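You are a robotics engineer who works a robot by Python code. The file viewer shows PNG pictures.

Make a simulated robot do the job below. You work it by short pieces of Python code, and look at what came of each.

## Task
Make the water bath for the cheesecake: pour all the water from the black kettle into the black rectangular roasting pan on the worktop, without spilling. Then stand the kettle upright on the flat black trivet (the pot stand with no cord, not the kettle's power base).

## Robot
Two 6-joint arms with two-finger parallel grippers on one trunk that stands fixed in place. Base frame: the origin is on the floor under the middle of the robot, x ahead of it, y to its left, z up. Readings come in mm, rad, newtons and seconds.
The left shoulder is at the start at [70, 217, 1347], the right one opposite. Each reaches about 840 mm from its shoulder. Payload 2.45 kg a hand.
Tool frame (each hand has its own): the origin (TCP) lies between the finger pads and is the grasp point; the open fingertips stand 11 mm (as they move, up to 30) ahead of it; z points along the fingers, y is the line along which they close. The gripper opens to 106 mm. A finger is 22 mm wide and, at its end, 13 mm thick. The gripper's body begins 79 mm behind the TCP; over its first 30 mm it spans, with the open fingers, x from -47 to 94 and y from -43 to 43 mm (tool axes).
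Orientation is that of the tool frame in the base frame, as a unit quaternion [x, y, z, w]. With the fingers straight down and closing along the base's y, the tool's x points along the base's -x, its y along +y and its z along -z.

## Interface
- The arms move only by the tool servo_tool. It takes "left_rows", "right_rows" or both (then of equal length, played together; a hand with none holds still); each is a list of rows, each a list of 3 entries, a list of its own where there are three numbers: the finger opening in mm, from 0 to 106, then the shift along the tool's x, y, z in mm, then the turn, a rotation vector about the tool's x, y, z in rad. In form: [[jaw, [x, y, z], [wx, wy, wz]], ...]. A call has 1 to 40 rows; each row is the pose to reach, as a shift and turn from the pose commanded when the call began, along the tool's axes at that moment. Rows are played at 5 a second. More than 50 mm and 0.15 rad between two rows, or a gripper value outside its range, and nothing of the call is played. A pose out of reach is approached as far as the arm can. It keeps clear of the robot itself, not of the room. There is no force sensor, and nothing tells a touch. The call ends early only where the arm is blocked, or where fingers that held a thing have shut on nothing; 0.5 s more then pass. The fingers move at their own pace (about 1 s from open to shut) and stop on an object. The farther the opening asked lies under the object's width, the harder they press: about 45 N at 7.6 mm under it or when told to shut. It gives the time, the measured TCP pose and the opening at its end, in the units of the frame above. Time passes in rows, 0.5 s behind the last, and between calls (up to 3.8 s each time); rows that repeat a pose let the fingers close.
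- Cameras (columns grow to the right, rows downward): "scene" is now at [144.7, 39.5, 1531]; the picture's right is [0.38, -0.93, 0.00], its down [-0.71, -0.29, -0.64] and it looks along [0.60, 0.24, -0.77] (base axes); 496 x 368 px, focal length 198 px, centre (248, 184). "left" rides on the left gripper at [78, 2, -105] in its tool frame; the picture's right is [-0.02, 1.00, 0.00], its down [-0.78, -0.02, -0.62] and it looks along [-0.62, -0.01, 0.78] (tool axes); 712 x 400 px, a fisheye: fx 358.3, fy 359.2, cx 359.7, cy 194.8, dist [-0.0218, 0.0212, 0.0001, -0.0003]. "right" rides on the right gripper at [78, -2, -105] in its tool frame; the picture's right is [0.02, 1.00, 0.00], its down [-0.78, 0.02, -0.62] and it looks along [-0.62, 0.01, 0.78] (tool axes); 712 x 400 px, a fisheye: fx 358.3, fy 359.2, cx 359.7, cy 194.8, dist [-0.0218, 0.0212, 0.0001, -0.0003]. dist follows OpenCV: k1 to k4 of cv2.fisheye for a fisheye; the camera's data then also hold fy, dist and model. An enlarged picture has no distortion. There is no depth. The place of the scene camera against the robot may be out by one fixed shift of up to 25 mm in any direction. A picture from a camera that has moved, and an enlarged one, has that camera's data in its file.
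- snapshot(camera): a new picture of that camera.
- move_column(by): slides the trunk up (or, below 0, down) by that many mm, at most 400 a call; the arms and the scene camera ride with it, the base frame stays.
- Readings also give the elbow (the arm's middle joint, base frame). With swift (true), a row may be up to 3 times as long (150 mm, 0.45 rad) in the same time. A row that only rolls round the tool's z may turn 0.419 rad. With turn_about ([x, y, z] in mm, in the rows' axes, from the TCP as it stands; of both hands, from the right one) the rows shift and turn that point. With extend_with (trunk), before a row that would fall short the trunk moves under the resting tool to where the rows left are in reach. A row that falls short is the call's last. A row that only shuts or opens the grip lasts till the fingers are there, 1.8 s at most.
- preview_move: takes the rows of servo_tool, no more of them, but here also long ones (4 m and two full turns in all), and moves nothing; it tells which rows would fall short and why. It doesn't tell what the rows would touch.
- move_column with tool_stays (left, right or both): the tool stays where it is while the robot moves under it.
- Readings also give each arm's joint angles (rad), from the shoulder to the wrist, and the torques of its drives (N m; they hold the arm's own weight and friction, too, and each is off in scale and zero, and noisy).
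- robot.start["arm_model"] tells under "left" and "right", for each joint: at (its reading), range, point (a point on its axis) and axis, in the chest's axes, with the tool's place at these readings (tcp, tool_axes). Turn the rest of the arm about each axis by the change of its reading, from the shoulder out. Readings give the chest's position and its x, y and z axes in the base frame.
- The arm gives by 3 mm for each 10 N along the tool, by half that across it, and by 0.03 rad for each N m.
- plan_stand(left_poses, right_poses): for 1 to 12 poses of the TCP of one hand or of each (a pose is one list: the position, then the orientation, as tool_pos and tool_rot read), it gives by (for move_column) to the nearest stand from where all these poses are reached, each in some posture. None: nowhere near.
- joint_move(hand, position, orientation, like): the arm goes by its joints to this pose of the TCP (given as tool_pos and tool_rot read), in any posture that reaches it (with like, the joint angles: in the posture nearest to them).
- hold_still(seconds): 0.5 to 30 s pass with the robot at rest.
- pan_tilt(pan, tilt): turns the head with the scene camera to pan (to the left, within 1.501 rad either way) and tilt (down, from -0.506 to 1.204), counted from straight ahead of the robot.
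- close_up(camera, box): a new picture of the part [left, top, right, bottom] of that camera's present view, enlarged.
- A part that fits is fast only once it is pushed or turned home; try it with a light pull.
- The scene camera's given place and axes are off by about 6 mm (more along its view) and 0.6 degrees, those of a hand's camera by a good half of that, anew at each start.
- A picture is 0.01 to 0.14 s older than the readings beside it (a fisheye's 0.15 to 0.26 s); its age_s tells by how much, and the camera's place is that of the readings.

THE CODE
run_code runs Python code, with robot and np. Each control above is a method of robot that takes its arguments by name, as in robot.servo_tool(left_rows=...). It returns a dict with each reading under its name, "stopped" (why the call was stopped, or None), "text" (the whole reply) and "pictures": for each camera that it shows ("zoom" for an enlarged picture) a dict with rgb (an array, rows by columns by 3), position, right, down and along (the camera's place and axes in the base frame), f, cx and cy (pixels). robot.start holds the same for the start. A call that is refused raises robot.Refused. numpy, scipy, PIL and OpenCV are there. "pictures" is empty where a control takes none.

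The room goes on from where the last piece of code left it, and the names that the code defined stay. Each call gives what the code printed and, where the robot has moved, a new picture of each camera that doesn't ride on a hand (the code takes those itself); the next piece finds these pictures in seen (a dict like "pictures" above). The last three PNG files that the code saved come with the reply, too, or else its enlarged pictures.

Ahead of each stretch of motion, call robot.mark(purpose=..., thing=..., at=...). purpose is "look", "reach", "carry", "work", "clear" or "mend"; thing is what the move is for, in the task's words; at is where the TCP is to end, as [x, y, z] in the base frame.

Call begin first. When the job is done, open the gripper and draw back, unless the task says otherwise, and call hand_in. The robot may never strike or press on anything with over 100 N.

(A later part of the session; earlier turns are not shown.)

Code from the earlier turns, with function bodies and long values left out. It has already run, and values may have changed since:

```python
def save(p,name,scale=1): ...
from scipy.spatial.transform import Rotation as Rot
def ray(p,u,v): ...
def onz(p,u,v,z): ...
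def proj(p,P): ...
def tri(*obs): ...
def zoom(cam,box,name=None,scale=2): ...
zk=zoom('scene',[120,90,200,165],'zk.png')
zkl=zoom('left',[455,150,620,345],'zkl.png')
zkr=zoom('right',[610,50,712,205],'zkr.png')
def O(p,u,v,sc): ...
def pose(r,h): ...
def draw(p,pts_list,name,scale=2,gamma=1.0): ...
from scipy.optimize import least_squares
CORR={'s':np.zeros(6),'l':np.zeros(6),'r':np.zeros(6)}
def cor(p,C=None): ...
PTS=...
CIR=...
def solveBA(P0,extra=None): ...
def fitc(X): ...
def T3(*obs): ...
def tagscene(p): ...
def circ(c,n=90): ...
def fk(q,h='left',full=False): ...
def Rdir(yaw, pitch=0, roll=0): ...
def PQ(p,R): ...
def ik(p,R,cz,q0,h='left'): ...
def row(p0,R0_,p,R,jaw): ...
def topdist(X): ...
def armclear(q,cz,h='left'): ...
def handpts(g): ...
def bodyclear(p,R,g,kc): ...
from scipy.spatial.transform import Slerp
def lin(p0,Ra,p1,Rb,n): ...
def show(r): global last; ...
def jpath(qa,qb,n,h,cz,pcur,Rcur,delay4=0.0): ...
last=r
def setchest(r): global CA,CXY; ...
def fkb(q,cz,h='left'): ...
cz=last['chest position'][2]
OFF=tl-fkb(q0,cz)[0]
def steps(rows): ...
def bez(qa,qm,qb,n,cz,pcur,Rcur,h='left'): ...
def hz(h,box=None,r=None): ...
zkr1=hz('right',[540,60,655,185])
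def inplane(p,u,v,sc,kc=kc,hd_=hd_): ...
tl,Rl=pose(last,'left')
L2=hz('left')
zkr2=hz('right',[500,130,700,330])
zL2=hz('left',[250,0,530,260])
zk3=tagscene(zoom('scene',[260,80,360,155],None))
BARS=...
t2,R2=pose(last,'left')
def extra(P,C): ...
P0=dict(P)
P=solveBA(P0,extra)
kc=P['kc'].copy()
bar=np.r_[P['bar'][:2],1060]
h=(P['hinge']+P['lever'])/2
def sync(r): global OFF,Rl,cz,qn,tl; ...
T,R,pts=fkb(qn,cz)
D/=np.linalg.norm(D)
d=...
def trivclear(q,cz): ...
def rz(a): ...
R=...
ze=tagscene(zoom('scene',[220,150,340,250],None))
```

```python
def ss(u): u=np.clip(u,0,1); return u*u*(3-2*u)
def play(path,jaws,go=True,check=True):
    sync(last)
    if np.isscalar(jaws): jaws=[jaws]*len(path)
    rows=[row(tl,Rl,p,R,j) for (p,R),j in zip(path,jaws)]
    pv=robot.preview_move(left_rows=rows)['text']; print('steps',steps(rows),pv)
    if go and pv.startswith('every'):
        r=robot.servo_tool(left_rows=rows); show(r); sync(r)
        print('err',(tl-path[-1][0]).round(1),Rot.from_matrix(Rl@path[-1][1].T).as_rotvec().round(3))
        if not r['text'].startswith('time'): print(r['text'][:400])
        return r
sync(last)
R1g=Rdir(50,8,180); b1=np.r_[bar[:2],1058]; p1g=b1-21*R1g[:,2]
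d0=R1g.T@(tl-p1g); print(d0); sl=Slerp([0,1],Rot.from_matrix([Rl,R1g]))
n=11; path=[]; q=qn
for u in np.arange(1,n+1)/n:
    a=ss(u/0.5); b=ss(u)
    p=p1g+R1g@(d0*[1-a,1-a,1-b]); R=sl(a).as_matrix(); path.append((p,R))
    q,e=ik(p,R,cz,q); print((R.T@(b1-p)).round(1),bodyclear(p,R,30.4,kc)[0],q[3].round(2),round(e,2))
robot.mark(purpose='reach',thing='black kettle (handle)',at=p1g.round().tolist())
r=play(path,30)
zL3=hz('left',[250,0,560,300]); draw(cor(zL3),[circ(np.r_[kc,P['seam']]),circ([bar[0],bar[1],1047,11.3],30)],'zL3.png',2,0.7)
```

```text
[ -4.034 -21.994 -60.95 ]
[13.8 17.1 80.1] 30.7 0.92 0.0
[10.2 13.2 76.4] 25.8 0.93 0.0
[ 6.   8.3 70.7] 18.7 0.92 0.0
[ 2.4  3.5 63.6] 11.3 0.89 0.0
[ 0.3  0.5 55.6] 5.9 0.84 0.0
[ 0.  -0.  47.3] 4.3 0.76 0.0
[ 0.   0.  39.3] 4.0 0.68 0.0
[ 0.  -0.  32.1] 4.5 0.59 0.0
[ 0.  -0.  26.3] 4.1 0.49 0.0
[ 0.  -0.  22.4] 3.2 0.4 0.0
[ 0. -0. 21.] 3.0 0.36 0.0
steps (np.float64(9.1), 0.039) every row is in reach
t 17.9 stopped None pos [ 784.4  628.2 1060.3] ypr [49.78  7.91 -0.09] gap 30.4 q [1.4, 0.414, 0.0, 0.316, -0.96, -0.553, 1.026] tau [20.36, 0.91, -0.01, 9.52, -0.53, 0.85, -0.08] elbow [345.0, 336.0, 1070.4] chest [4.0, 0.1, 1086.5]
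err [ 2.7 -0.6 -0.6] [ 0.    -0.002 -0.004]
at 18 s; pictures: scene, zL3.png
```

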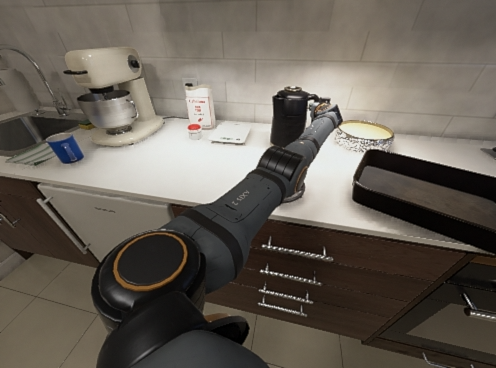

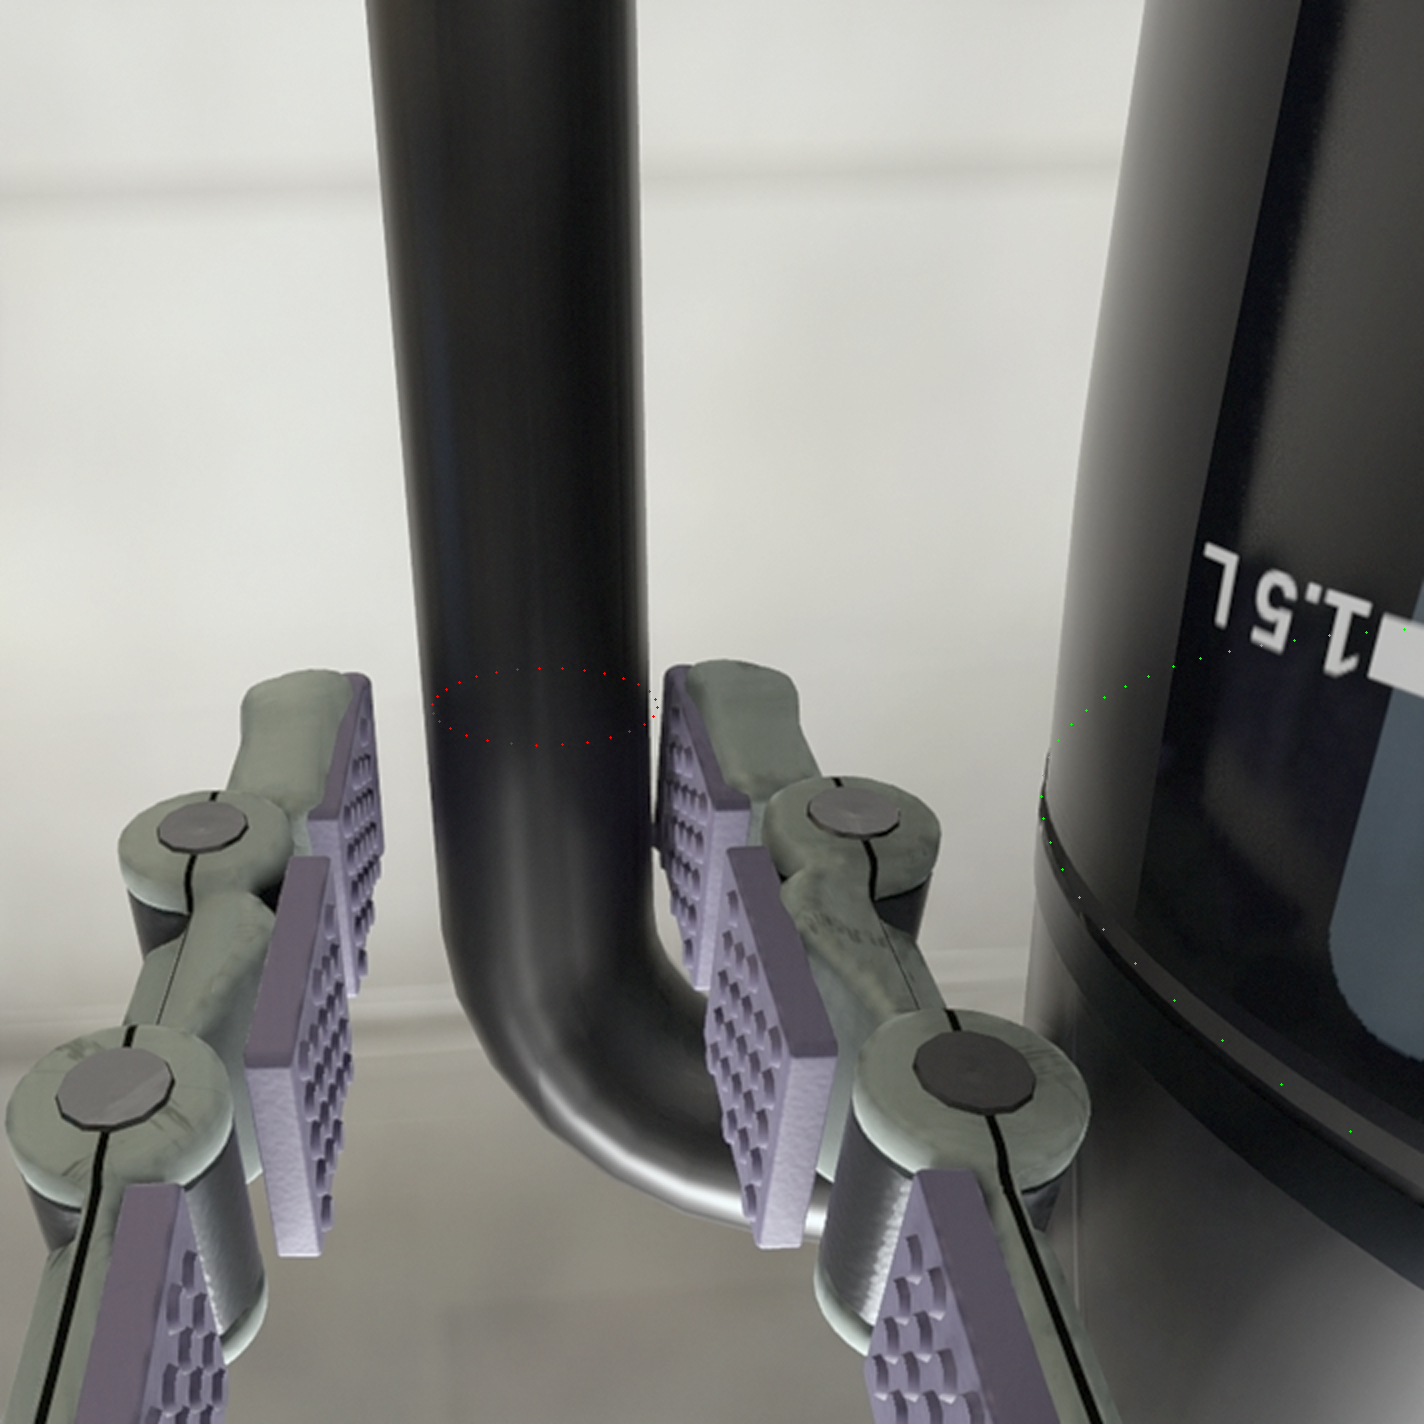

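```python
sync(last)
hd_=np.r_[bar[:2]-kc,0]; hd_/=np.linalg.norm(hd_)
C_=np.r_[kc,0]-15*hd_; A=-24
path=[(tl.copy(),Rl.copy())]; q=qn; n=11
for u in np.arange(1,n+1)/n:
    a=A*ss(u); p=C_+rz(a)@(tl-C_); R=rz(a)@Rl; path.append((p,R)); q,e=ik(p,R,cz,q)
print(q,e,armclear(q,cz),trivclear(q,cz),path[-1][0])
robot.mark(purpose='work',thing='black kettle (turn its handle into reach)',at=path[-1][0].round().tolist())
r=play(path,0)
kc2=(C_+rz(A)@(np.r_[kc,0]-C_))[:2]; bar2=C_+rz(A)@(bar-C_)
L4=hz('left'); draw(cor(L4),[circ(np.r_[kc2,P[k]]) for k in('seam','lid')]+[circ([bar2[0],bar2[1],1047,11.3],30),np.array([C_+rz(A)@(P[k]-C_) for k in('m15','m15b','hinge')])],'L4.png',2,0.6)
zL4=hz('left',[300,0,660,300]); draw(zL4,[],'zL4.png',2,0.6)
```

```text
[ 0.894  0.637  0.     1.122  0.195 -0.659  0.219] 1.7100123151446691e-12 11.573727470008635 61.0 [ 751.855  586.743 1060.3  ]
steps (np.float64(7.2), 0.057) every row is in reach
t 21.1 stopped None pos [ 750.3  586.3 1059.3] ypr [25.06  7.98 -1.14] gap 23.3 q [0.88, 0.644, 0.0, 1.136, 0.216, -0.656, 0.23] tau [14.47, 8.59, -0.02, 8.01, -0.92, 0.83, -0.87] elbow [273.1, 394.5, 959.5] chest [4.3, 0.1, 1086.5]
err [-1.6 -0.4 -1. ] [-0.017 -0.007 -0.01 ]
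at 21 s; pictures: scene, L4.png, zL4.png
```

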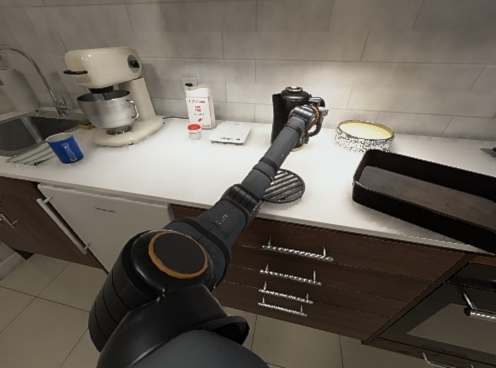

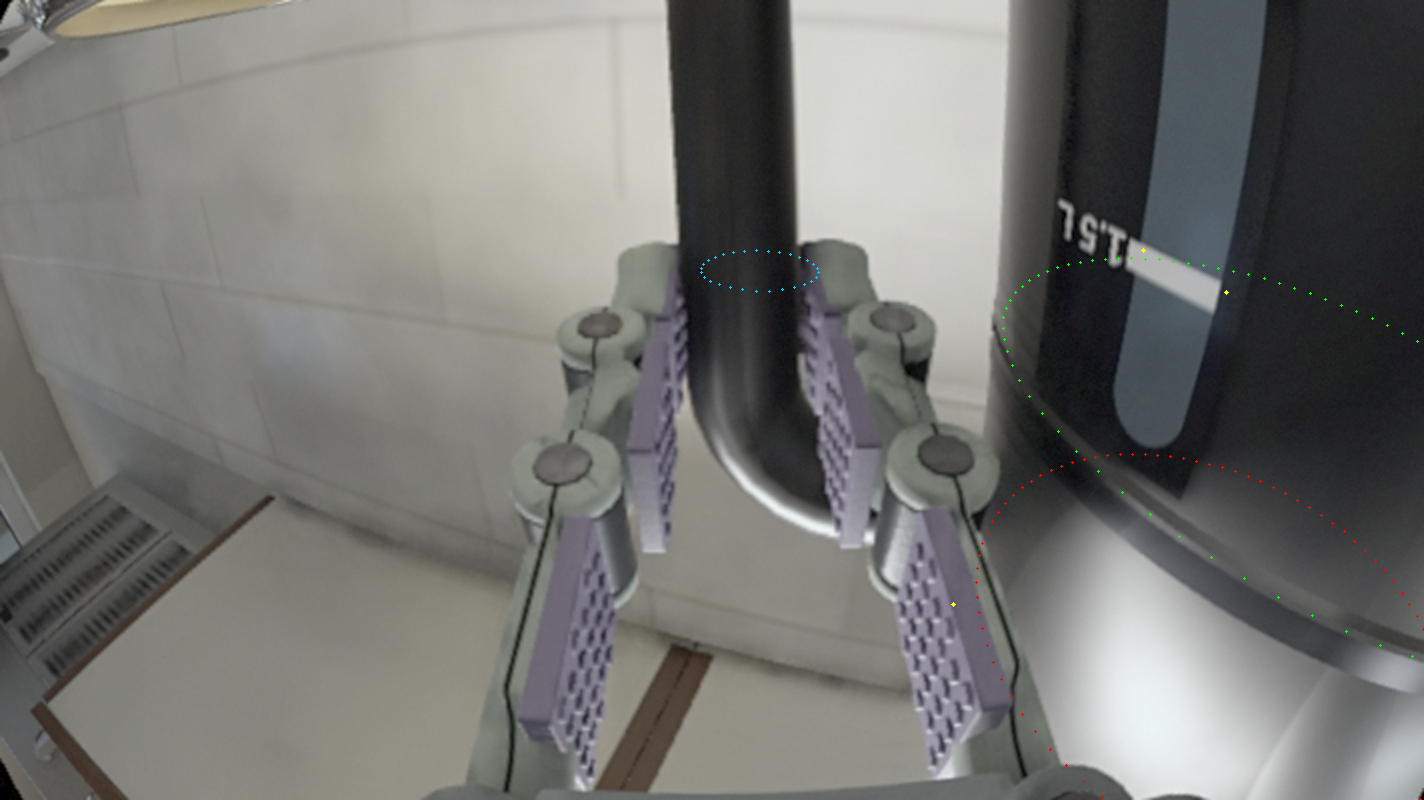

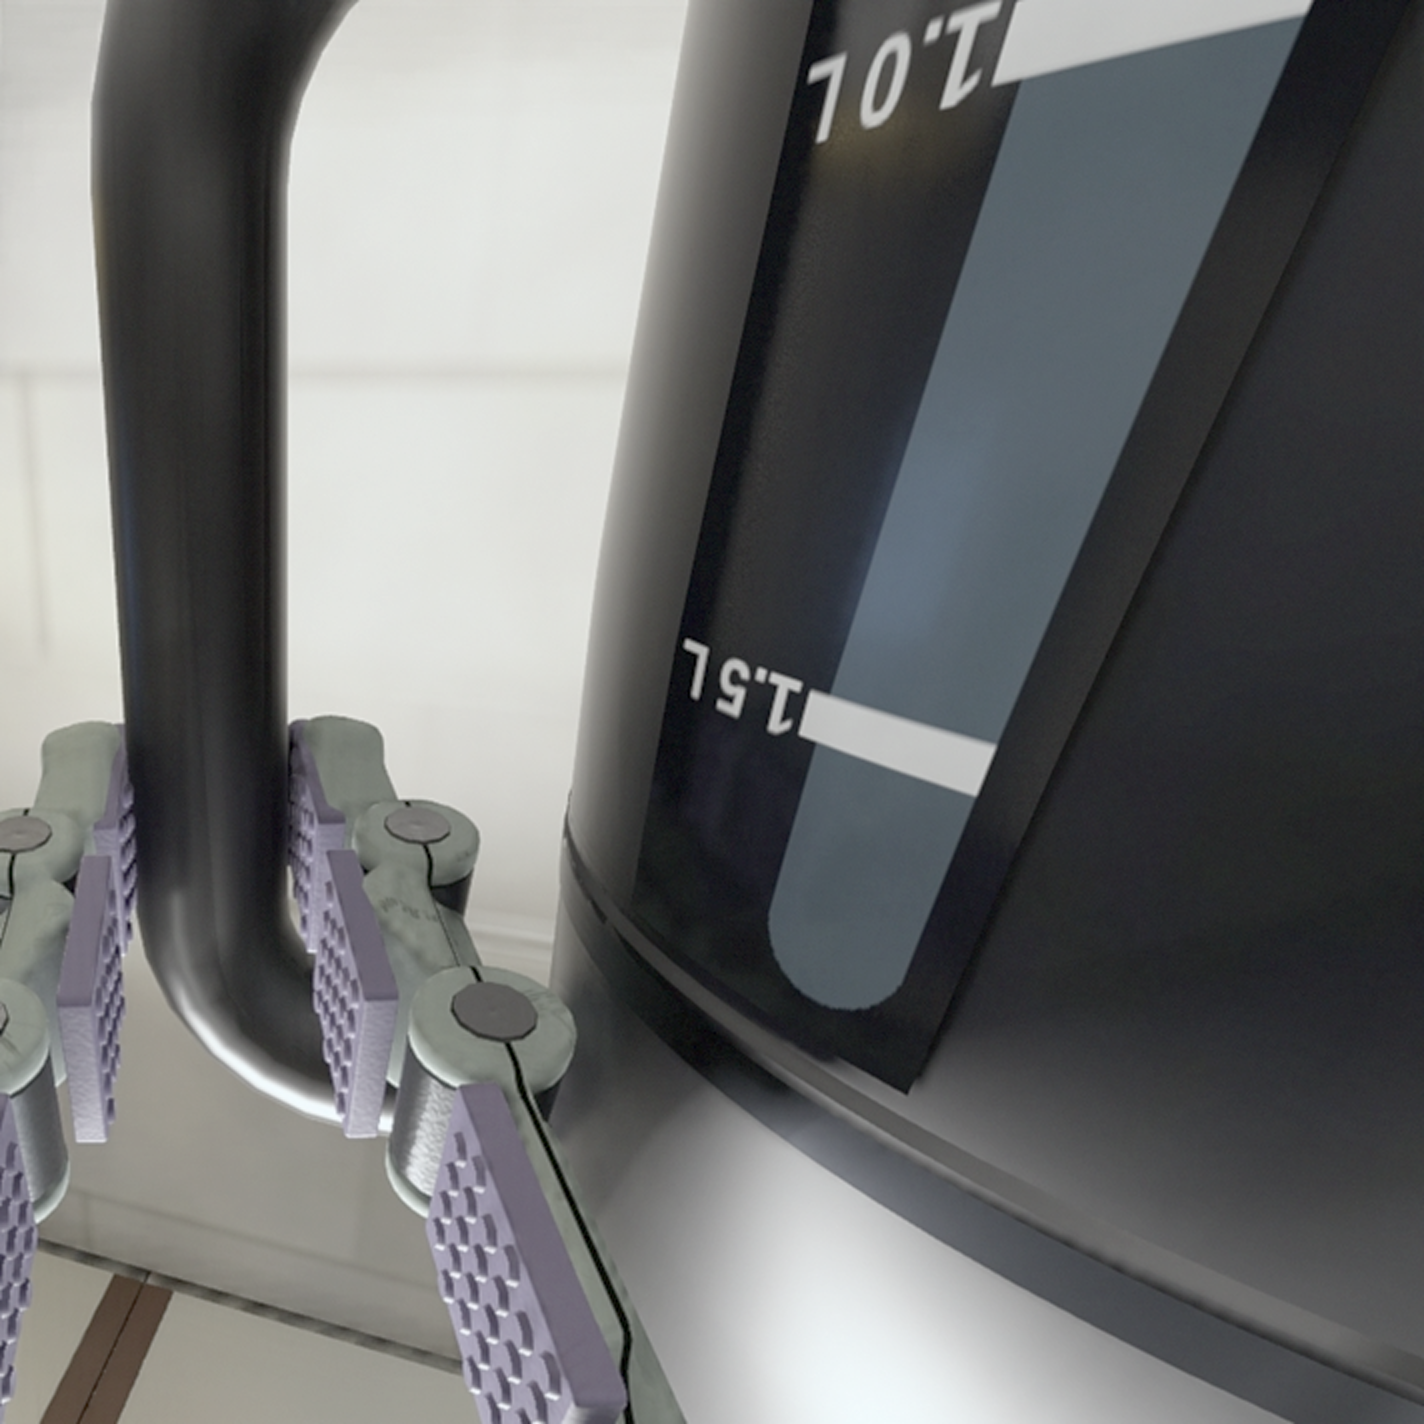

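```python
# kettle frame: origin under its axis at worktop level (z=900), x towards the handle
yaw0=np.degrees(np.arctan2(hd_[1],hd_[0])); K0=(np.r_[kc,900.],rz(yaw0))
toK=lambda X:K0[1].T@(np.array(X)-K0[0])
KP={k:toK(P[k]) for k in('m15','m15b','hinge','lever')}
KP['spout']=np.array([-83,0,204.]); KP['bar']=np.array([115.5,0,160.]); BD=np.array([-0.06,0,1]); BD/=np.linalg.norm(BD)
KC={k:(P[k][0]-900,P[k][1]) for k in('base','seam','lid','knob')}
def kcirc(K,k,n=90): return circ([0,0,*KC[k]],n)@K[1].T+K[0]
def fitK(K,pts=(),circs=(),bars=(),sig=(30,30,30,.3,.3,.3)):
    mk=lambda x:(K[0]+x[:3],Rot.from_rotvec(x[3:]).as_matrix()@K[1])
    def f(x):
        t,R=mk(x); out=list(x/np.array(sig))
        for p,sc,k,u,v in pts: out+=list((proj(cor(p),t+R@KP[k])[0]-np.array([u,v])/sc)/p['f']/0.003)
        for p,sc,k,uv in circs:
            w=proj(cor(p),kcirc((t,R),k,721))
            for u in np.array(uv)/sc:
                i=np.linalg.norm(w[:-1]-u,axis=1).argmin(); T=w[i+1]-w[i]; T/=np.linalg.norm(T); d=u-w[i]
                out.append((d[0]*T[1]-d[1]*T[0])/p['f']/0.004)
        for p,sc,e1,e2 in bars:
            dd=[]
            for e in(e1,e2):
                w=[]
                for u,v in e:
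                    o,d=ray(cor(p),u/sc,v/sc); n=np.cross(d,R@BD); n/=np.linalg.norm(n); w.append((t+R@KP['bar']-o)@n)
                dd.append(np.array(w))
            sg=np.sign(dd[0].mean()-dd[1].mean()); sg_=0.003*np.linalg.norm(t+R@KP['bar']-o)
            out+=list((dd[0]-sg*11.33)/sg_)+list((dd[1]+sg*11.33)/sg_)
        return np.array(out)
    r=least_squares(f,np.zeros(6),x_scale=[1,1,1,.01,.01,.01]); Kn=mk(r.x)
    print('rms',np.sqrt(np.mean(r.fun**2)).round(2),'base',Kn[0].round(1),'ypr',Rot.from_matrix(Kn[1]).as_euler('ZYX',degrees=True).round(1),'bar',(Kn[0]+Kn[1]@KP['bar']).round(1))
    return Kn
K2=fitK((np.r_[kc2,900],rz(yaw0+A)),pts=[(zL4,2,'m15',987,771),(zL4,2,'m15b',805,714)],circs=[(zL4,2,'seam',[(600,925),(700,1020),(800,1095),(1000,1222),(1200,1330),(1400,1410)])],bars=[(zL4,2,[(95,220),(110,500),(124,720)],[(288,220),(288,500),(287,720)])],sig=(30,30,1.5,.02,.02,.3))
```

```text
rms 1.08 base [681.1 673.2 900.8] ypr [-42.4   1.   -0.7] bar [ 769.6  594.9 1058.8]
at 21 s; pictures: none, as the robot has not moved
```

```python
def play(path,jaws,go=True,base=None):
    sync(last); b=base or (tl,Rl)
    if np.isscalar(jaws): jaws=[jaws]*len(path)
    rows=[row(b[0],b[1],p,R,j) for (p,R),j in zip(path,jaws)]
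    pv=robot.preview_move(left_rows=rows)['text']; print('steps',steps(rows),pv)
    if go and pv.startswith('every'):
        r=robot.servo_tool(left_rows=rows); show(r); sync(r)
        print('err',(tl-path[-1][0]).round(1),Rot.from_matrix(Rl@path[-1][1].T).as_rotvec().round(3))
        if not r['text'].startswith('time'): print(r['text'][:400])
        return r
sync(last)
base=(tl+[0.3,0,0.5],Rdir(25.5,7.95,180-0.2))
b2=np.array([769.3,595.0,1063]); R2g=Rdir(47.8,0,180-3.0)
c0=base[1].T@(b2-base[0]); c1=np.array([0,0,15.]); print(c0)
sl=Slerp([0,1],Rot.from_matrix([base[1],R2g])); n=8; path=[base]; q=qn
for u in np.arange(1,n+1)/n:
    a=ss(u); R=sl(a).as_matrix(); p=b2-R@(c0+(c1-c0)*a); path.append((p,R)); q,e=ik(p,R,cz,q)
    print(bodyclear(p,R,31,K2[0][:2])[0],q,round(e,2),round(armclear(q,cz)),trivclear(q,cz))
robot.mark(purpose='reach',thing='black kettle (handle, square grip)',at=path[-1][0].round().tolist())
r=play(path,31,base=base); tau_free=np.array(r['left_joint torques'])
zL5=hz('left',[300,0,660,300]); draw(zL5,[],'zL5.png',2,0.6)
```

```text
[-6.021 -0.219 19.983]
4.9 [ 0.885  0.631  0.     1.136  0.16  -0.661  0.254] 0.0 10 59.0
7.4 [ 0.887  0.606  0.     1.135  0.049 -0.658  0.338] 0.0 8 57.0
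10.8 [ 0.894  0.57   0.     1.126 -0.108 -0.657  0.454] 0.0 6 53.0
12.3 [ 0.91   0.528  0.     1.103 -0.289 -0.661  0.586] 0.0 5 51.0
13.8 [ 0.932  0.486  0.     1.066 -0.469 -0.67   0.718] 0.0 6 51.0
15.1 [ 0.958  0.45   0.     1.022 -0.625 -0.682  0.834] 0.0 9 53.0
16.1 [ 0.98   0.425  0.     0.983 -0.735 -0.694  0.918] 0.0 11 55.0
16.4 [ 0.989  0.416  0.     0.966 -0.776 -0.699  0.95 ] 0.0 13 56.0
steps (np.float64(1.8), 0.077) every row is in reach
t 23.6 stopped None pos [ 756.7  585.7 1062.9] ypr [47.87  0.09 -2.8 ] gap 31.3 q [0.986, 0.421, 0.0, 0.969, -0.771, -0.696, 0.946] tau [18.87, 4.06, -0.06, 8.97, -0.74, 0.95, -0.01] elbow [312.7, 337.4, 961.8] chest [3.8, -0.1, 1086.5]
err [-2.5  1.8 -0.1] [0.001 0.004 0.001]
at 24 s; pictures: scene, zL5.png
```

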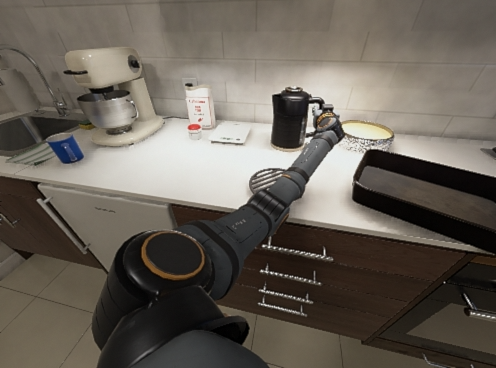

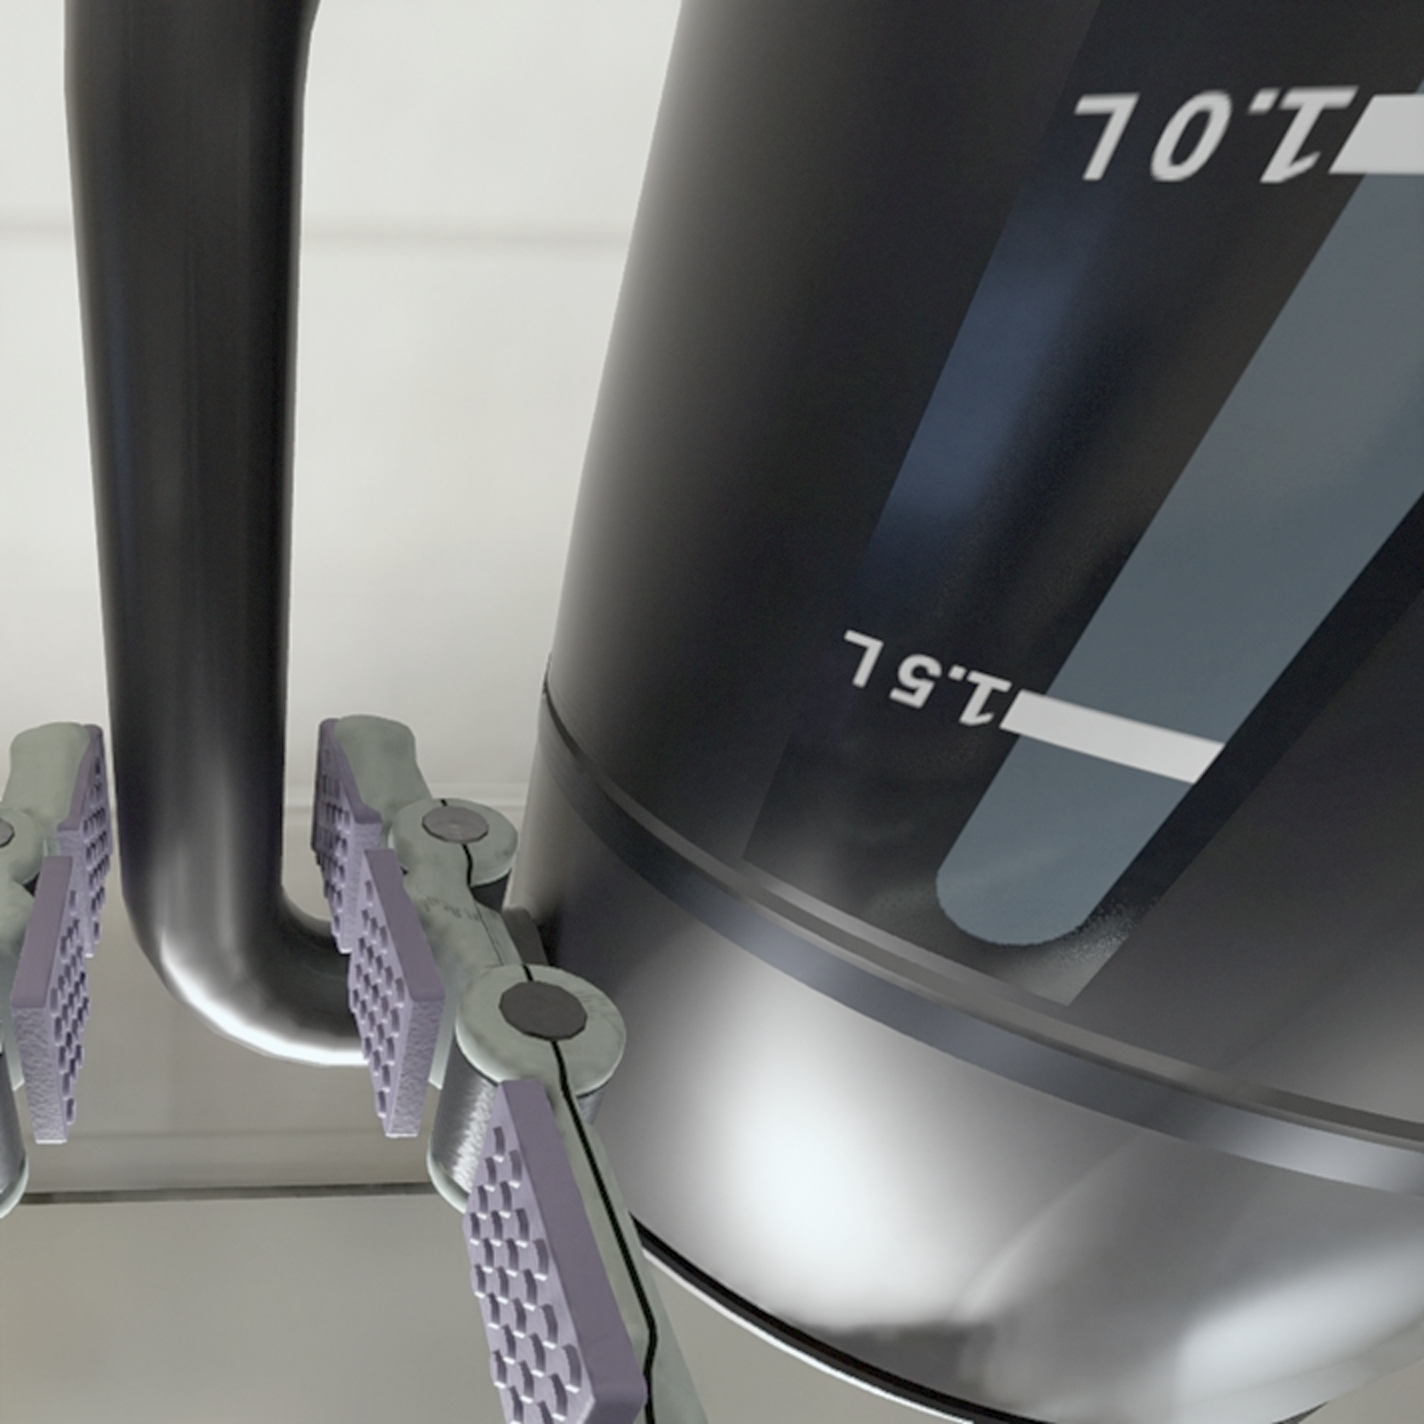

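```python
K3=fitK((np.r_[K2[0][:2],900],rz(-42.4)),pts=[(zL5,2,'m15',1210,765),(zL5,2,'m15b',1009,709)],circs=[(zL5,2,'seam',[(600,782),(700,868),(800,930),(1000,1027),(1200,1098),(1400,1152)]),(zL5,2,'lid',[(700,1260),(800,1328),(900,1381),(980,1415)])],bars=[(zL5,2,[(74,200),(95,500),(109,700)],[(301,200),(292,500),(286,700)])],sig=(30,30,1,.01,.01,.3))
inhand=lambda K:(Rl.T@(K[0]-tl),Rl.T@K[1])
H0=inhand(K3); print(H0, 'bar in tool',H0[0]+H0[1]@KP['bar'])
def oncone(p,u,v,sc,K):
    o,d=ray(cor(p),u/sc,v/sc); o=K[1].T@(o-K[0]); d=K[1].T@d
    r15=np.linalg.norm(KP['m15'][:2])/2+np.linalg.norm(KP['m15b'][:2])/2
    for t in np.arange(20,250,.05):
        X=o+d*t
        if np.hypot(X[0],X[1])<np.interp(X[2],[15,119,149],[75.5,r15,68.5]): return X
for k,u,v in(('m10',1332,171),('L10',1073,113),('L15',844,640),('wc',1070,1004)): KP[k]=oncone(zL5,u,v,2,K3); print(k,KP[k])
pA=tl-1.5*Rl[:,1]
path=[(pA,Rl.copy())]*5
n=7
for u in np.arange(1,n+1)/n:
    path.append((pA+[0,0,34*ss(u)],Rl@Rot.from_euler('z',3*ss(u*1.6),degrees=True).as_matrix()))
robot.mark(purpose='carry',thing='black kettle',at=path[-1][0].round().tolist())
r=play(path,0); print(np.array(r['left_joint torques'])-tau_free)
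zL6=hz('left',[300,0,660,300]); draw(zL6,[],'zL6.png',2,0.6)
zk4=tagscene(zoom('scene',[260,75,360,155],None)); draw(zk4,[],'zk4.png',2.5,0.6)
```

```text
rms 1.87 base [680.9 670.2 899.9] ypr [-41.3  -0.5  -0.9] bar [ 768.4  596.7 1060.8]
(array([157.28 , 120.719,  12.132]), array([[ 0.041,  0.013, -0.999],
       [-0.999,  0.015, -0.041],
       [ 0.014,  1.   ,  0.014]])) bar in tool [ 2.131 -1.159 15.991]
m10 [ 55.872 -46.751  87.012]
L10 [ 63.719 -35.542  84.293]
L15 [ 62.54  -35.103 118.704]
wc [ 42.806 -54.297 142.728]
steps (np.float64(7.2), 0.017) every row is in reach
t 26.7 stopped None pos [ 761.   587.1 1093.7] ypr [47.98  0.38 -0.45] gap 23.3 q [1.052, 0.419, 0.0, 0.963, -0.731, -0.724, 0.824] tau [26.92, 7.24, -0.06, 16.25, -3.22, 3.33, -1.61] elbow [321.0, 338.4, 982.6] chest [7.5, 3.1, 1087.2]
err [ 3.2  2.4 -3.3] [-0.011 -0.005  0.002]
[ 8.05  3.18  0.    7.28 -2.48  2.38 -1.6 ]
at 27 s; pictures: scene, zL6.png, zk4.png
```

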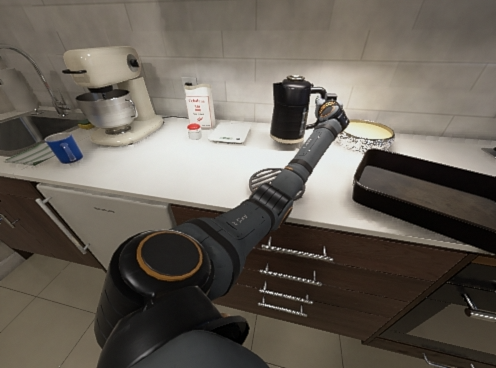

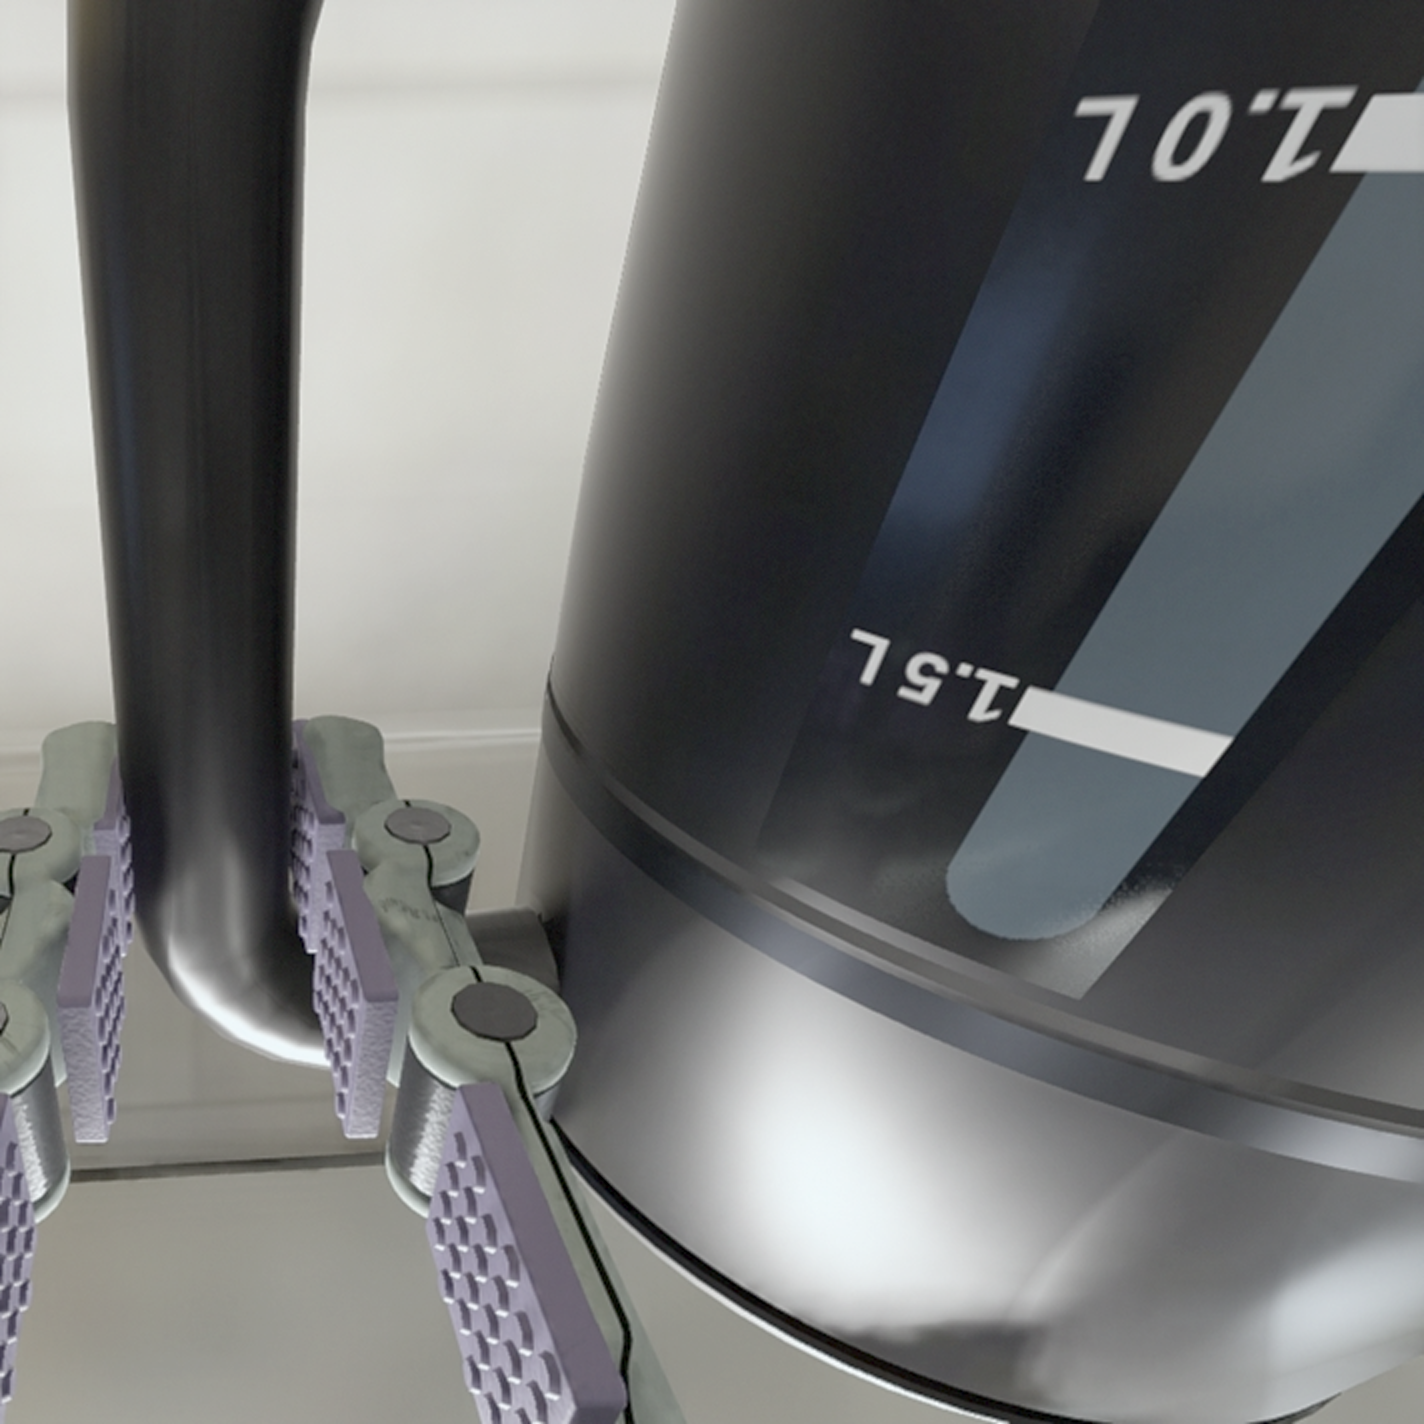

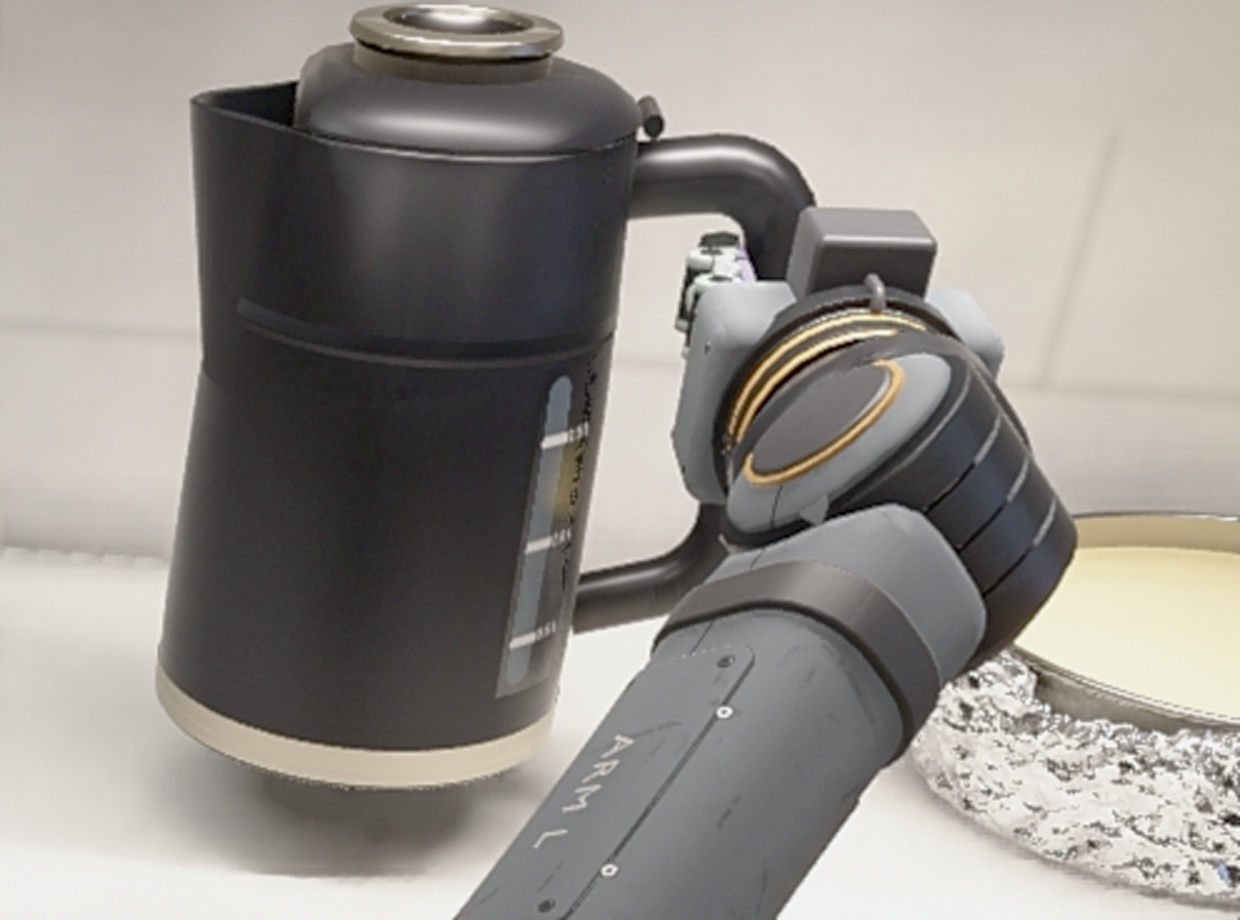

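```python
sync(last)
Kof=lambda p,R,H:(p+R@H[0],R@H[1])
K4=fitK(Kof(tl,Rl,H0),pts=[(zL6,2,'m15',1219,759),(zL6,2,'m15b',1017,705),(zL6,2,'m10',1333,170),(zL6,2,'L10',1074,114),(zL6,2,'L15',850,638),(zL6,2,'wc',1080,998)],bars=[(zL6,2,[(77,200),(102,500),(117,700)],[(304,200),(298,500),(294,700)])])
H=inhand(K4); print(H)
PC=np.array([756.5,167.2]); eL=np.array([-.375,.927]); eS=np.array([.927,.375])
def toolof(K): R=K[1]@H[1].T; return K[0]-R@H[0],R
def KR(hd,th): return Rot.from_euler('ZY',[hd-90,-th],degrees=True).as_matrix()
KM=np.r_[circ([0,0,0,74],36),circ([0,0,15,75.5],36),circ([0,0,60,73],36),circ([0,0,105,71],36),circ([0,0,149,68.5],36),circ([0,0,205,63],36),circ([0,0,231,35],18),[[-83,0,204],[130,0,80],[116,0,52],[126,0,177],[95,0,205]]]
def pourK(hd,th,lipxy,low=993):
    R=KR(hd,th); dz=((KM-KP['spout'])@R.T)[:,2].min()
    z=low+np.logaddexp(-dz/8,0)*8-4
    return np.r_[lipxy,z]-R@KP['spout'],R
for c in (1237,1277,1320):
    for hd in (-10,-20,-30,-40):
        dv=np.array([np.cos(np.radians(hd+90)),np.sin(np.radians(hd+90))]); lip=PC-30*dv+10*eL
        o=[]; q=np.array([.7,-.2,0,1.7,.3,-1,0])
        for th in (45,60,90,115):
            p,R=toolof(pourK(hd,th,lip)); q,e=ik(p,R,c,q); o.append((q[[1,3,5,6]].round(2).tolist(),round(e)))
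        print(c,hd,o)
    for hd in (10,25,35,45,55):
        p,R=toolof((np.array([450,458,918.]),KR(hd,0))); q,e=ik(p,R,c,[0,.2,0,2,0,-.5,0]); q2,e2=ik(p-70*R[:,2],R,c,q)
        print('  place',c,hd,q.round(2),round(e),q2.round(2),round(e2),fkb(q,c)[2][3].round())
```

```text
rms 0.86 base [680.5 676.2 934.5] ypr [-41.2   1.7  -0.7] bar [ 772.2  598.7 1091.1]
(array([158.132, 120.695,  13.4  ]), array([[ 0.037,  0.006, -0.999],
       [-0.999,  0.015, -0.037],
       [ 0.015,  1.   ,  0.006]]))
1237 -10 [([-0.4, 1.65, -0.82, 0.37], 61), ([-0.4, 1.7, -0.81, 0.69], 40), ([-0.28, 1.75, -0.72, 1.33], 0), ([0.04, 1.71, -0.72, 1.86], 0)]
1237 -20 [([-0.4, 1.82, -0.97, 0.29], 41), ([-0.4, 1.84, -0.93, 0.59], 18), ([-0.13, 1.79, -0.8, 1.22], 0), ([0.16, 1.64, -0.73, 1.66], 0)]
1237 -30 [([-0.4, 1.96, -1.09, 0.25], 15), ([-0.34, 1.95, -1.04, 0.56], 0), ([0.04, 1.77, -0.85, 1.11], 0), ([0.25, 1.52, -0.78, 1.42], 0)]
1237 -40 [([-0.26, 2.05, -1.18, 0.29], 0), ([-0.1, 1.97, -1.1, 0.59], 0), ([0.18, 1.69, -0.91, 0.97], 0), ([0.3, 1.35, -0.89, 1.19], 0)]
  place 1237 10 [-0.78  1.57  0.    2.5  -0.83 -1.37  2.07] 26 [-1.08  1.57  0.    2.51 -1.18 -1.57  2.17] 46 [  98.  518. 1213.]
  place 1237 25 [-0.43  0.64  0.    2.46 -0.75 -0.96  1.23] 0 [-0.64  0.1   0.    2.51 -1.19 -0.56  1.2 ] 27 [   3.  397. 1004.]
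  place 1237 35 [-0.25  0.15  0.    2.36 -0.89 -0.86  0.89] 0 [-0.5  -0.4   0.    2.51 -0.98 -0.43  0.59] 5 [ 31. 264. 942.]
  place 1237 45 [-0.11 -0.04  0.    2.23 -1.11 -0.88  0.87] 0 [-0.32 -0.4   0.    2.38 -1.27 -0.56  0.79] 18 [ 74. 206. 935.]
  place 1237 55 [ 0.04 -0.1   0.    2.08 -1.3  -0.99  0.95] 0 [-0.13 -0.4   0.    2.18 -1.56 -0.76  0.99] 20 [116. 190. 939.]
1277 -10 [([-0.4, 1.64, -0.72, 0.28], 60), ([-0.4, 1.69, -0.71, 0.61], 39), ([-0.27, 1.73, -0.62, 1.29], 0), ([0.03, 1.69, -0.62, 1.82], 0)]
1277 -20 [([-0.4, 1.81, -0.88, 0.2], 40), ([-0.4, 1.83, -0.84, 0.52], 18), ([-0.12, 1.76, -0.71, 1.14], 0), ([0.16, 1.62, -0.65, 1.58], 0)]
1277 -30 [([-0.4, 1.95, -1.01, 0.16], 14), ([-0.34, 1.94, -0.96, 0.48], 0), ([0.04, 1.74, -0.78, 1.01], 0), ([0.24, 1.49, -0.72, 1.32], 0)]
1277 -40 [([-0.26, 2.04, -1.11, 0.2], 0), ([-0.1, 1.96, -1.03, 0.5], 0), ([0.17, 1.67, -0.86, 0.86], 0), ([0.29, 1.32, -0.86, 1.08], 0)]
  place 1277 10 [-0.88  1.57  0.    2.42 -0.93 -1.32  2.17] 12 [-1.13  1.57  0.    2.51 -1.15 -1.54  2.18] 24 [  96.  518. 1251.]
  place 1277 25 [-0.47  0.46  0.    2.37 -0.9  -0.79  1.25] 0 [-0.72  0.18  0.    2.51 -1.15 -0.6   1.26] 4 [ -19.  353. 1024.]
  place 1277 35 [-0.31  0.12  0.    2.28 -1.02 -0.76  1.03] 0 [-0.55 -0.37  0.    2.43 -1.23 -0.4   0.9 ] 0 [ 14. 255. 984.]
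  place 1277 45 [-0.16 -0.04  0.    2.15 -1.21 -0.83  1.04] 0 [-0.37 -0.4   0.    2.28 -1.49 -0.54  1.06] 10 [ 57. 209. 976.]
  place 1277 55 [-0.02 -0.09  0.    2.   -1.37 -0.97  1.1 ] 0 [-0.18 -0.4   0.    2.1  -1.68 -0.76  1.17] 11 [100. 193. 977.]
1320 -10 [([-0.4, 1.61, -0.61, 0.17], 57), ([-0.4, 1.65, -0.59, 0.53], 36), ([-0.26, 1.68, -0.51, 1.24], 0), ([0.03, 1.64, -0.51, 1.76], 0)]
1320 -20 [([-0.4, 1.78, -0.78, 0.09], 37), ([-0.4, 1.8, -0.74, 0.43], 15), ([-0.11, 1.71, -0.61, 1.04], 0), ([0.15, 1.57, -0.56, 1.46], 0)]
1320 -30 [([-0.4, 1.93, -0.92, 0.06], 12), ([-0.32, 1.91, -0.87, 0.39], 0), ([0.03, 1.69, -0.7, 0.89], 0), ([0.23, 1.45, -0.67, 1.17], 0)]
1320 -40 [([-0.24, 2.01, -1.02, 0.09], 0), ([-0.09, 1.93, -0.96, 0.39], 0), ([0.16, 1.62, -0.81, 0.72], 0), ([0.28, 1.27, -0.83, 0.94], 0)]
  place 1320 10 [-0.81  1.11  0.    2.32 -1.14 -0.91  2.03] 0 [-1.15  1.42  0.    2.43 -1.24 -1.35  2.21] 6 [  -0.  486. 1204.]
  place 1320 25 [-0.5   0.34  0.    2.26 -1.07 -0.65  1.36] 0 [-0.74  0.13  0.    2.41 -1.33 -0.52  1.44] 0 [ -31.  319. 1057.]
  place 1320 35 [-0.35  0.09  0.    2.17 -1.18 -0.69  1.22] 0 [-0.57 -0.26  0.    2.31 -1.48 -0.44  1.27] 0 [   3.  248. 1028.]
  place 1320 45 [-0.2  -0.03  0.    2.05 -1.33 -0.79  1.22] 0 [-0.4  -0.4   0.    2.18 -1.69 -0.56  1.31] 0 [  46.  210. 1020.]
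  place 1320 55 [-0.05 -0.08  0.    1.91 -1.45 -0.95  1.27] 0 [-0.21 -0.4   0.    2.01 -1.79 -0.79  1.34] 0 [  89.  197. 1019.]
at 27 s; pictures: none, as the robot has not moved
```

```python
def rrect(a,b,r,z,n=12):
    o=[]
    for i,(sx,sy) in enumerate(((1,1),(-1,1),(-1,-1),(1,-1))):
        for t in np.linspace(i*np.pi/2,(i+1)*np.pi/2,n): o.append([sx*(a-r)+r*np.cos(t),sy*(b-r)+r*np.sin(t)])
    o=np.array(o+[o[0]]); L=np.r_[0,np.cumsum(np.linalg.norm(np.diff(o,axis=0),axis=1))]; u=np.arange(0,L[-1],6.)
    o=np.c_[np.interp(u,L,o[:,0]),np.interp(u,L,o[:,1])]
    return np.c_[PC+o[:,:1]*eS+o[:,1:]*eL,np.full(len(o),z)]
RIM=rrect(129,189,38,979)
def kclear(K):
    X=(RIM-K[0])@K[1]; r=np.hypot(X[:,0],X[:,1]); rk=np.interp(X[:,2],[0,15,120,204,205,231],[75,75.5,71.6,83,63,36])
    d=np.hypot(np.maximum(r-rk,0),np.maximum(np.maximum(-X[:,2],X[:,2]-231),0))
    return d.min(),(KM@K[1].T+K[0])[:,2].min()-900
HD=-35; dv=np.array([np.cos(np.radians(HD+90)),np.sin(np.radians(HD+90))])
def lipxy(th): return PC+np.interp(th,[30,60,90,118],[-25,-40,-35,-20])*dv+np.interp(th,[30,60,90],[55,28,15])*eL
ths=np.arange(20,126,1.); zs=[]
for th in ths:
    R=KR(HD,th)
    for z in np.arange(985,1250,1.):
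        a,b=kclear((np.r_[lipxy(th),z]-R@KP['spout'],R))
        if a>=20 and b>=50: break
    zs.append(z)
from scipy.ndimage import gaussian_filter1d
LIP=gaussian_filter1d(np.c_[[lipxy(t) for t in ths],zs],3,axis=0,mode='nearest')
def pourK(th):
    R=KR(HD,th); return np.array([np.interp(th,ths,LIP[:,i]) for i in range(3)])-R@KP['spout'],R
pr_,Rr_=pose(last,'right'); RH=handpts(106)@Rr_.T+pr_+[0,0,190]
q=np.array([.7,-.2,0,1.7,.3,-1,0])
for th in (30,40,50,60,70,80,90,100,110,118):
    K=pourK(th); p,R=toolof(K); q,e=ik(p,R,1277,q); X=np.r_[KM@K[1].T+K[0],handpts(23)@R.T+p]
    print(th,'lip',(K[0]+K[1]@KP['spout']).round(),'tcp',p.round(),np.round(kclear(K)),q.round(2),round(e),'righthand',np.linalg.norm(X[:,None]-RH[None],axis=2).min().round())
def carry(p0,R0_,c,n=26,th1=35):
    Ka=Kof(p0,R0_,H); ya,pa,ra=Rot.from_matrix(Ka[1]).as_euler('ZYX',degrees=True); p1,_=toolof(pourK(th1)); path=[]
    for u in np.arange(1,n+1)/n:
        a=ss(u); b=ss((u-.5)/.5)
        RK=Rot.from_euler('ZYX',[ya+(HD-90-ya)*a,pa*(1-a)-th1*b,ra*(1-a)],degrees=True).as_matrix()
        path.append((p0+(p1-p0)*[a,a,ss((u-.3)/.7)],RK@H[1].T))
    return path
path=carry(tl+[0,0,190],Rl,1277); q=qn
for p,R in path[1::2]:
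    q,e=ik(p,R,1277,q); K=Kof(p,R,H); print(p.round(),K[0].round(),np.round(kclear(K)),q.round(2),round(e),round(armclear(q,1277)))
```

```text
30 lip [ 722.  196. 1170.] tcp [ 598.   48. 1233.] [20. 98.] [ 0.3  -0.31  0.    2.14  0.58 -1.1  -0.06] 0 righthand 135.0
40 lip [ 722.  185. 1148.] tcp [ 607.   49. 1243.] [19. 98.] [ 0.35 -0.29  0.    2.11  0.57 -1.11  0.15] 0 righthand 118.0
50 lip [ 723.  173. 1106.] tcp [ 618.   52. 1230.] [20. 82.] [ 0.34 -0.25  0.    2.06  0.61 -1.05  0.31] 0 righthand 102.0
60 lip [ 723.  162. 1065.] tcp [ 633.   60. 1215.] [21. 71.] [ 0.35 -0.18  0.    2.    0.67 -0.98  0.48] 0 righthand 91.0
70 lip [ 726.  158. 1036.] tcp [ 651.   80. 1207.] [21. 74.] [ 0.38 -0.08  0.    1.93  0.76 -0.92  0.66] 0 righthand 87.0
80 lip [ 728.  155. 1011.] tcp [ 672.  103. 1199.] [21. 85.] [ 0.42  0.03  0.    1.84  0.87 -0.86  0.82] 0 righthand 89.0
90 lip [731. 153. 990.] tcp [ 694.  128. 1188.] [21. 90.] [ 0.46  0.12  0.    1.73  0.99 -0.81  0.94] 0 righthand 103.0
100 lip [734. 157. 985.] tcp [ 717.  161. 1187.] [37. 85.] [ 0.53  0.2   0.    1.6   1.12 -0.78  1.04] 0 righthand 126.0
110 lip [737. 161. 985.] tcp [ 740.  194. 1185.] [57. 85.] [ 0.61  0.27  0.    1.46  1.26 -0.77  1.12] 0 righthand 145.0
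118 lip [739. 164. 985.] tcp [ 758.  219. 1179.] [72. 85.] [ 0.67  0.31  0.    1.33  1.37 -0.78  1.15] 0 righthand 156.0
[ 758.  578. 1284.] [ 680.  669. 1124.] [272. 222.] [ 1.02  0.42  0.    1.03 -0.67 -0.74  0.78] 0 205
[ 751.  553. 1284.] [ 679.  649. 1124.] [256. 222.] [ 0.93  0.43  0.    1.19 -0.55 -0.78  0.7 ] 0 187
[ 740.  514. 1284.] [ 679.  617. 1124.] [232. 222.] [ 0.83  0.44  0.    1.38 -0.41 -0.82  0.6 ] 0 167
[ 725.  466. 1284.] [ 679.  575. 1124.] [203. 222.] [ 0.72  0.44  0.    1.58 -0.25 -0.86  0.52] 0 151
[ 709.  409. 1282.] [ 680.  524. 1122.] [171. 220.] [ 0.63  0.44  0.    1.75 -0.1  -0.89  0.43] 0 140
[ 691.  349. 1278.] [ 682.  467. 1117.] [143. 216.] [ 0.55  0.41  0.    1.9   0.04 -0.9   0.34] 0 134
[ 672.  287. 1272.] [ 683.  402. 1110.] [130. 209.] [ 0.49  0.34  0.    2.01  0.17 -0.91  0.23] 0 134
[ 654.  226. 1265.] [ 683.  326. 1095.] [112. 190.] [ 0.44  0.23  0.    2.08  0.29 -0.92  0.14] 0 144
[ 638.  170. 1258.] [ 675.  244. 1077.] [ 86. 162.] [ 0.4   0.09  0.    2.13  0.4  -0.96  0.08] 0 162
[ 623.  121. 1251.] [ 660.  165. 1060.] [ 72. 136.] [ 0.37 -0.06  0.    2.14  0.48 -1.01  0.04] 0 183
[ 612.   83. 1246.] [ 640.  100. 1049.] [ 44. 116.] [ 0.35 -0.19  0.    2.14  0.53 -1.06  0.04] 0 203
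[ 605.   58. 1242.] [ 623.   56. 1043.] [ 25. 104.] [ 0.33 -0.27  0.    2.13  0.56 -1.1   0.04] 0 218
[ 602.   49. 1240.] [ 616.   40. 1042.] [20. 99.] [ 0.33 -0.3   0.    2.13  0.57 -1.11  0.05] 0 224
at 27 s; pictures: none, as the robot has not moved
```

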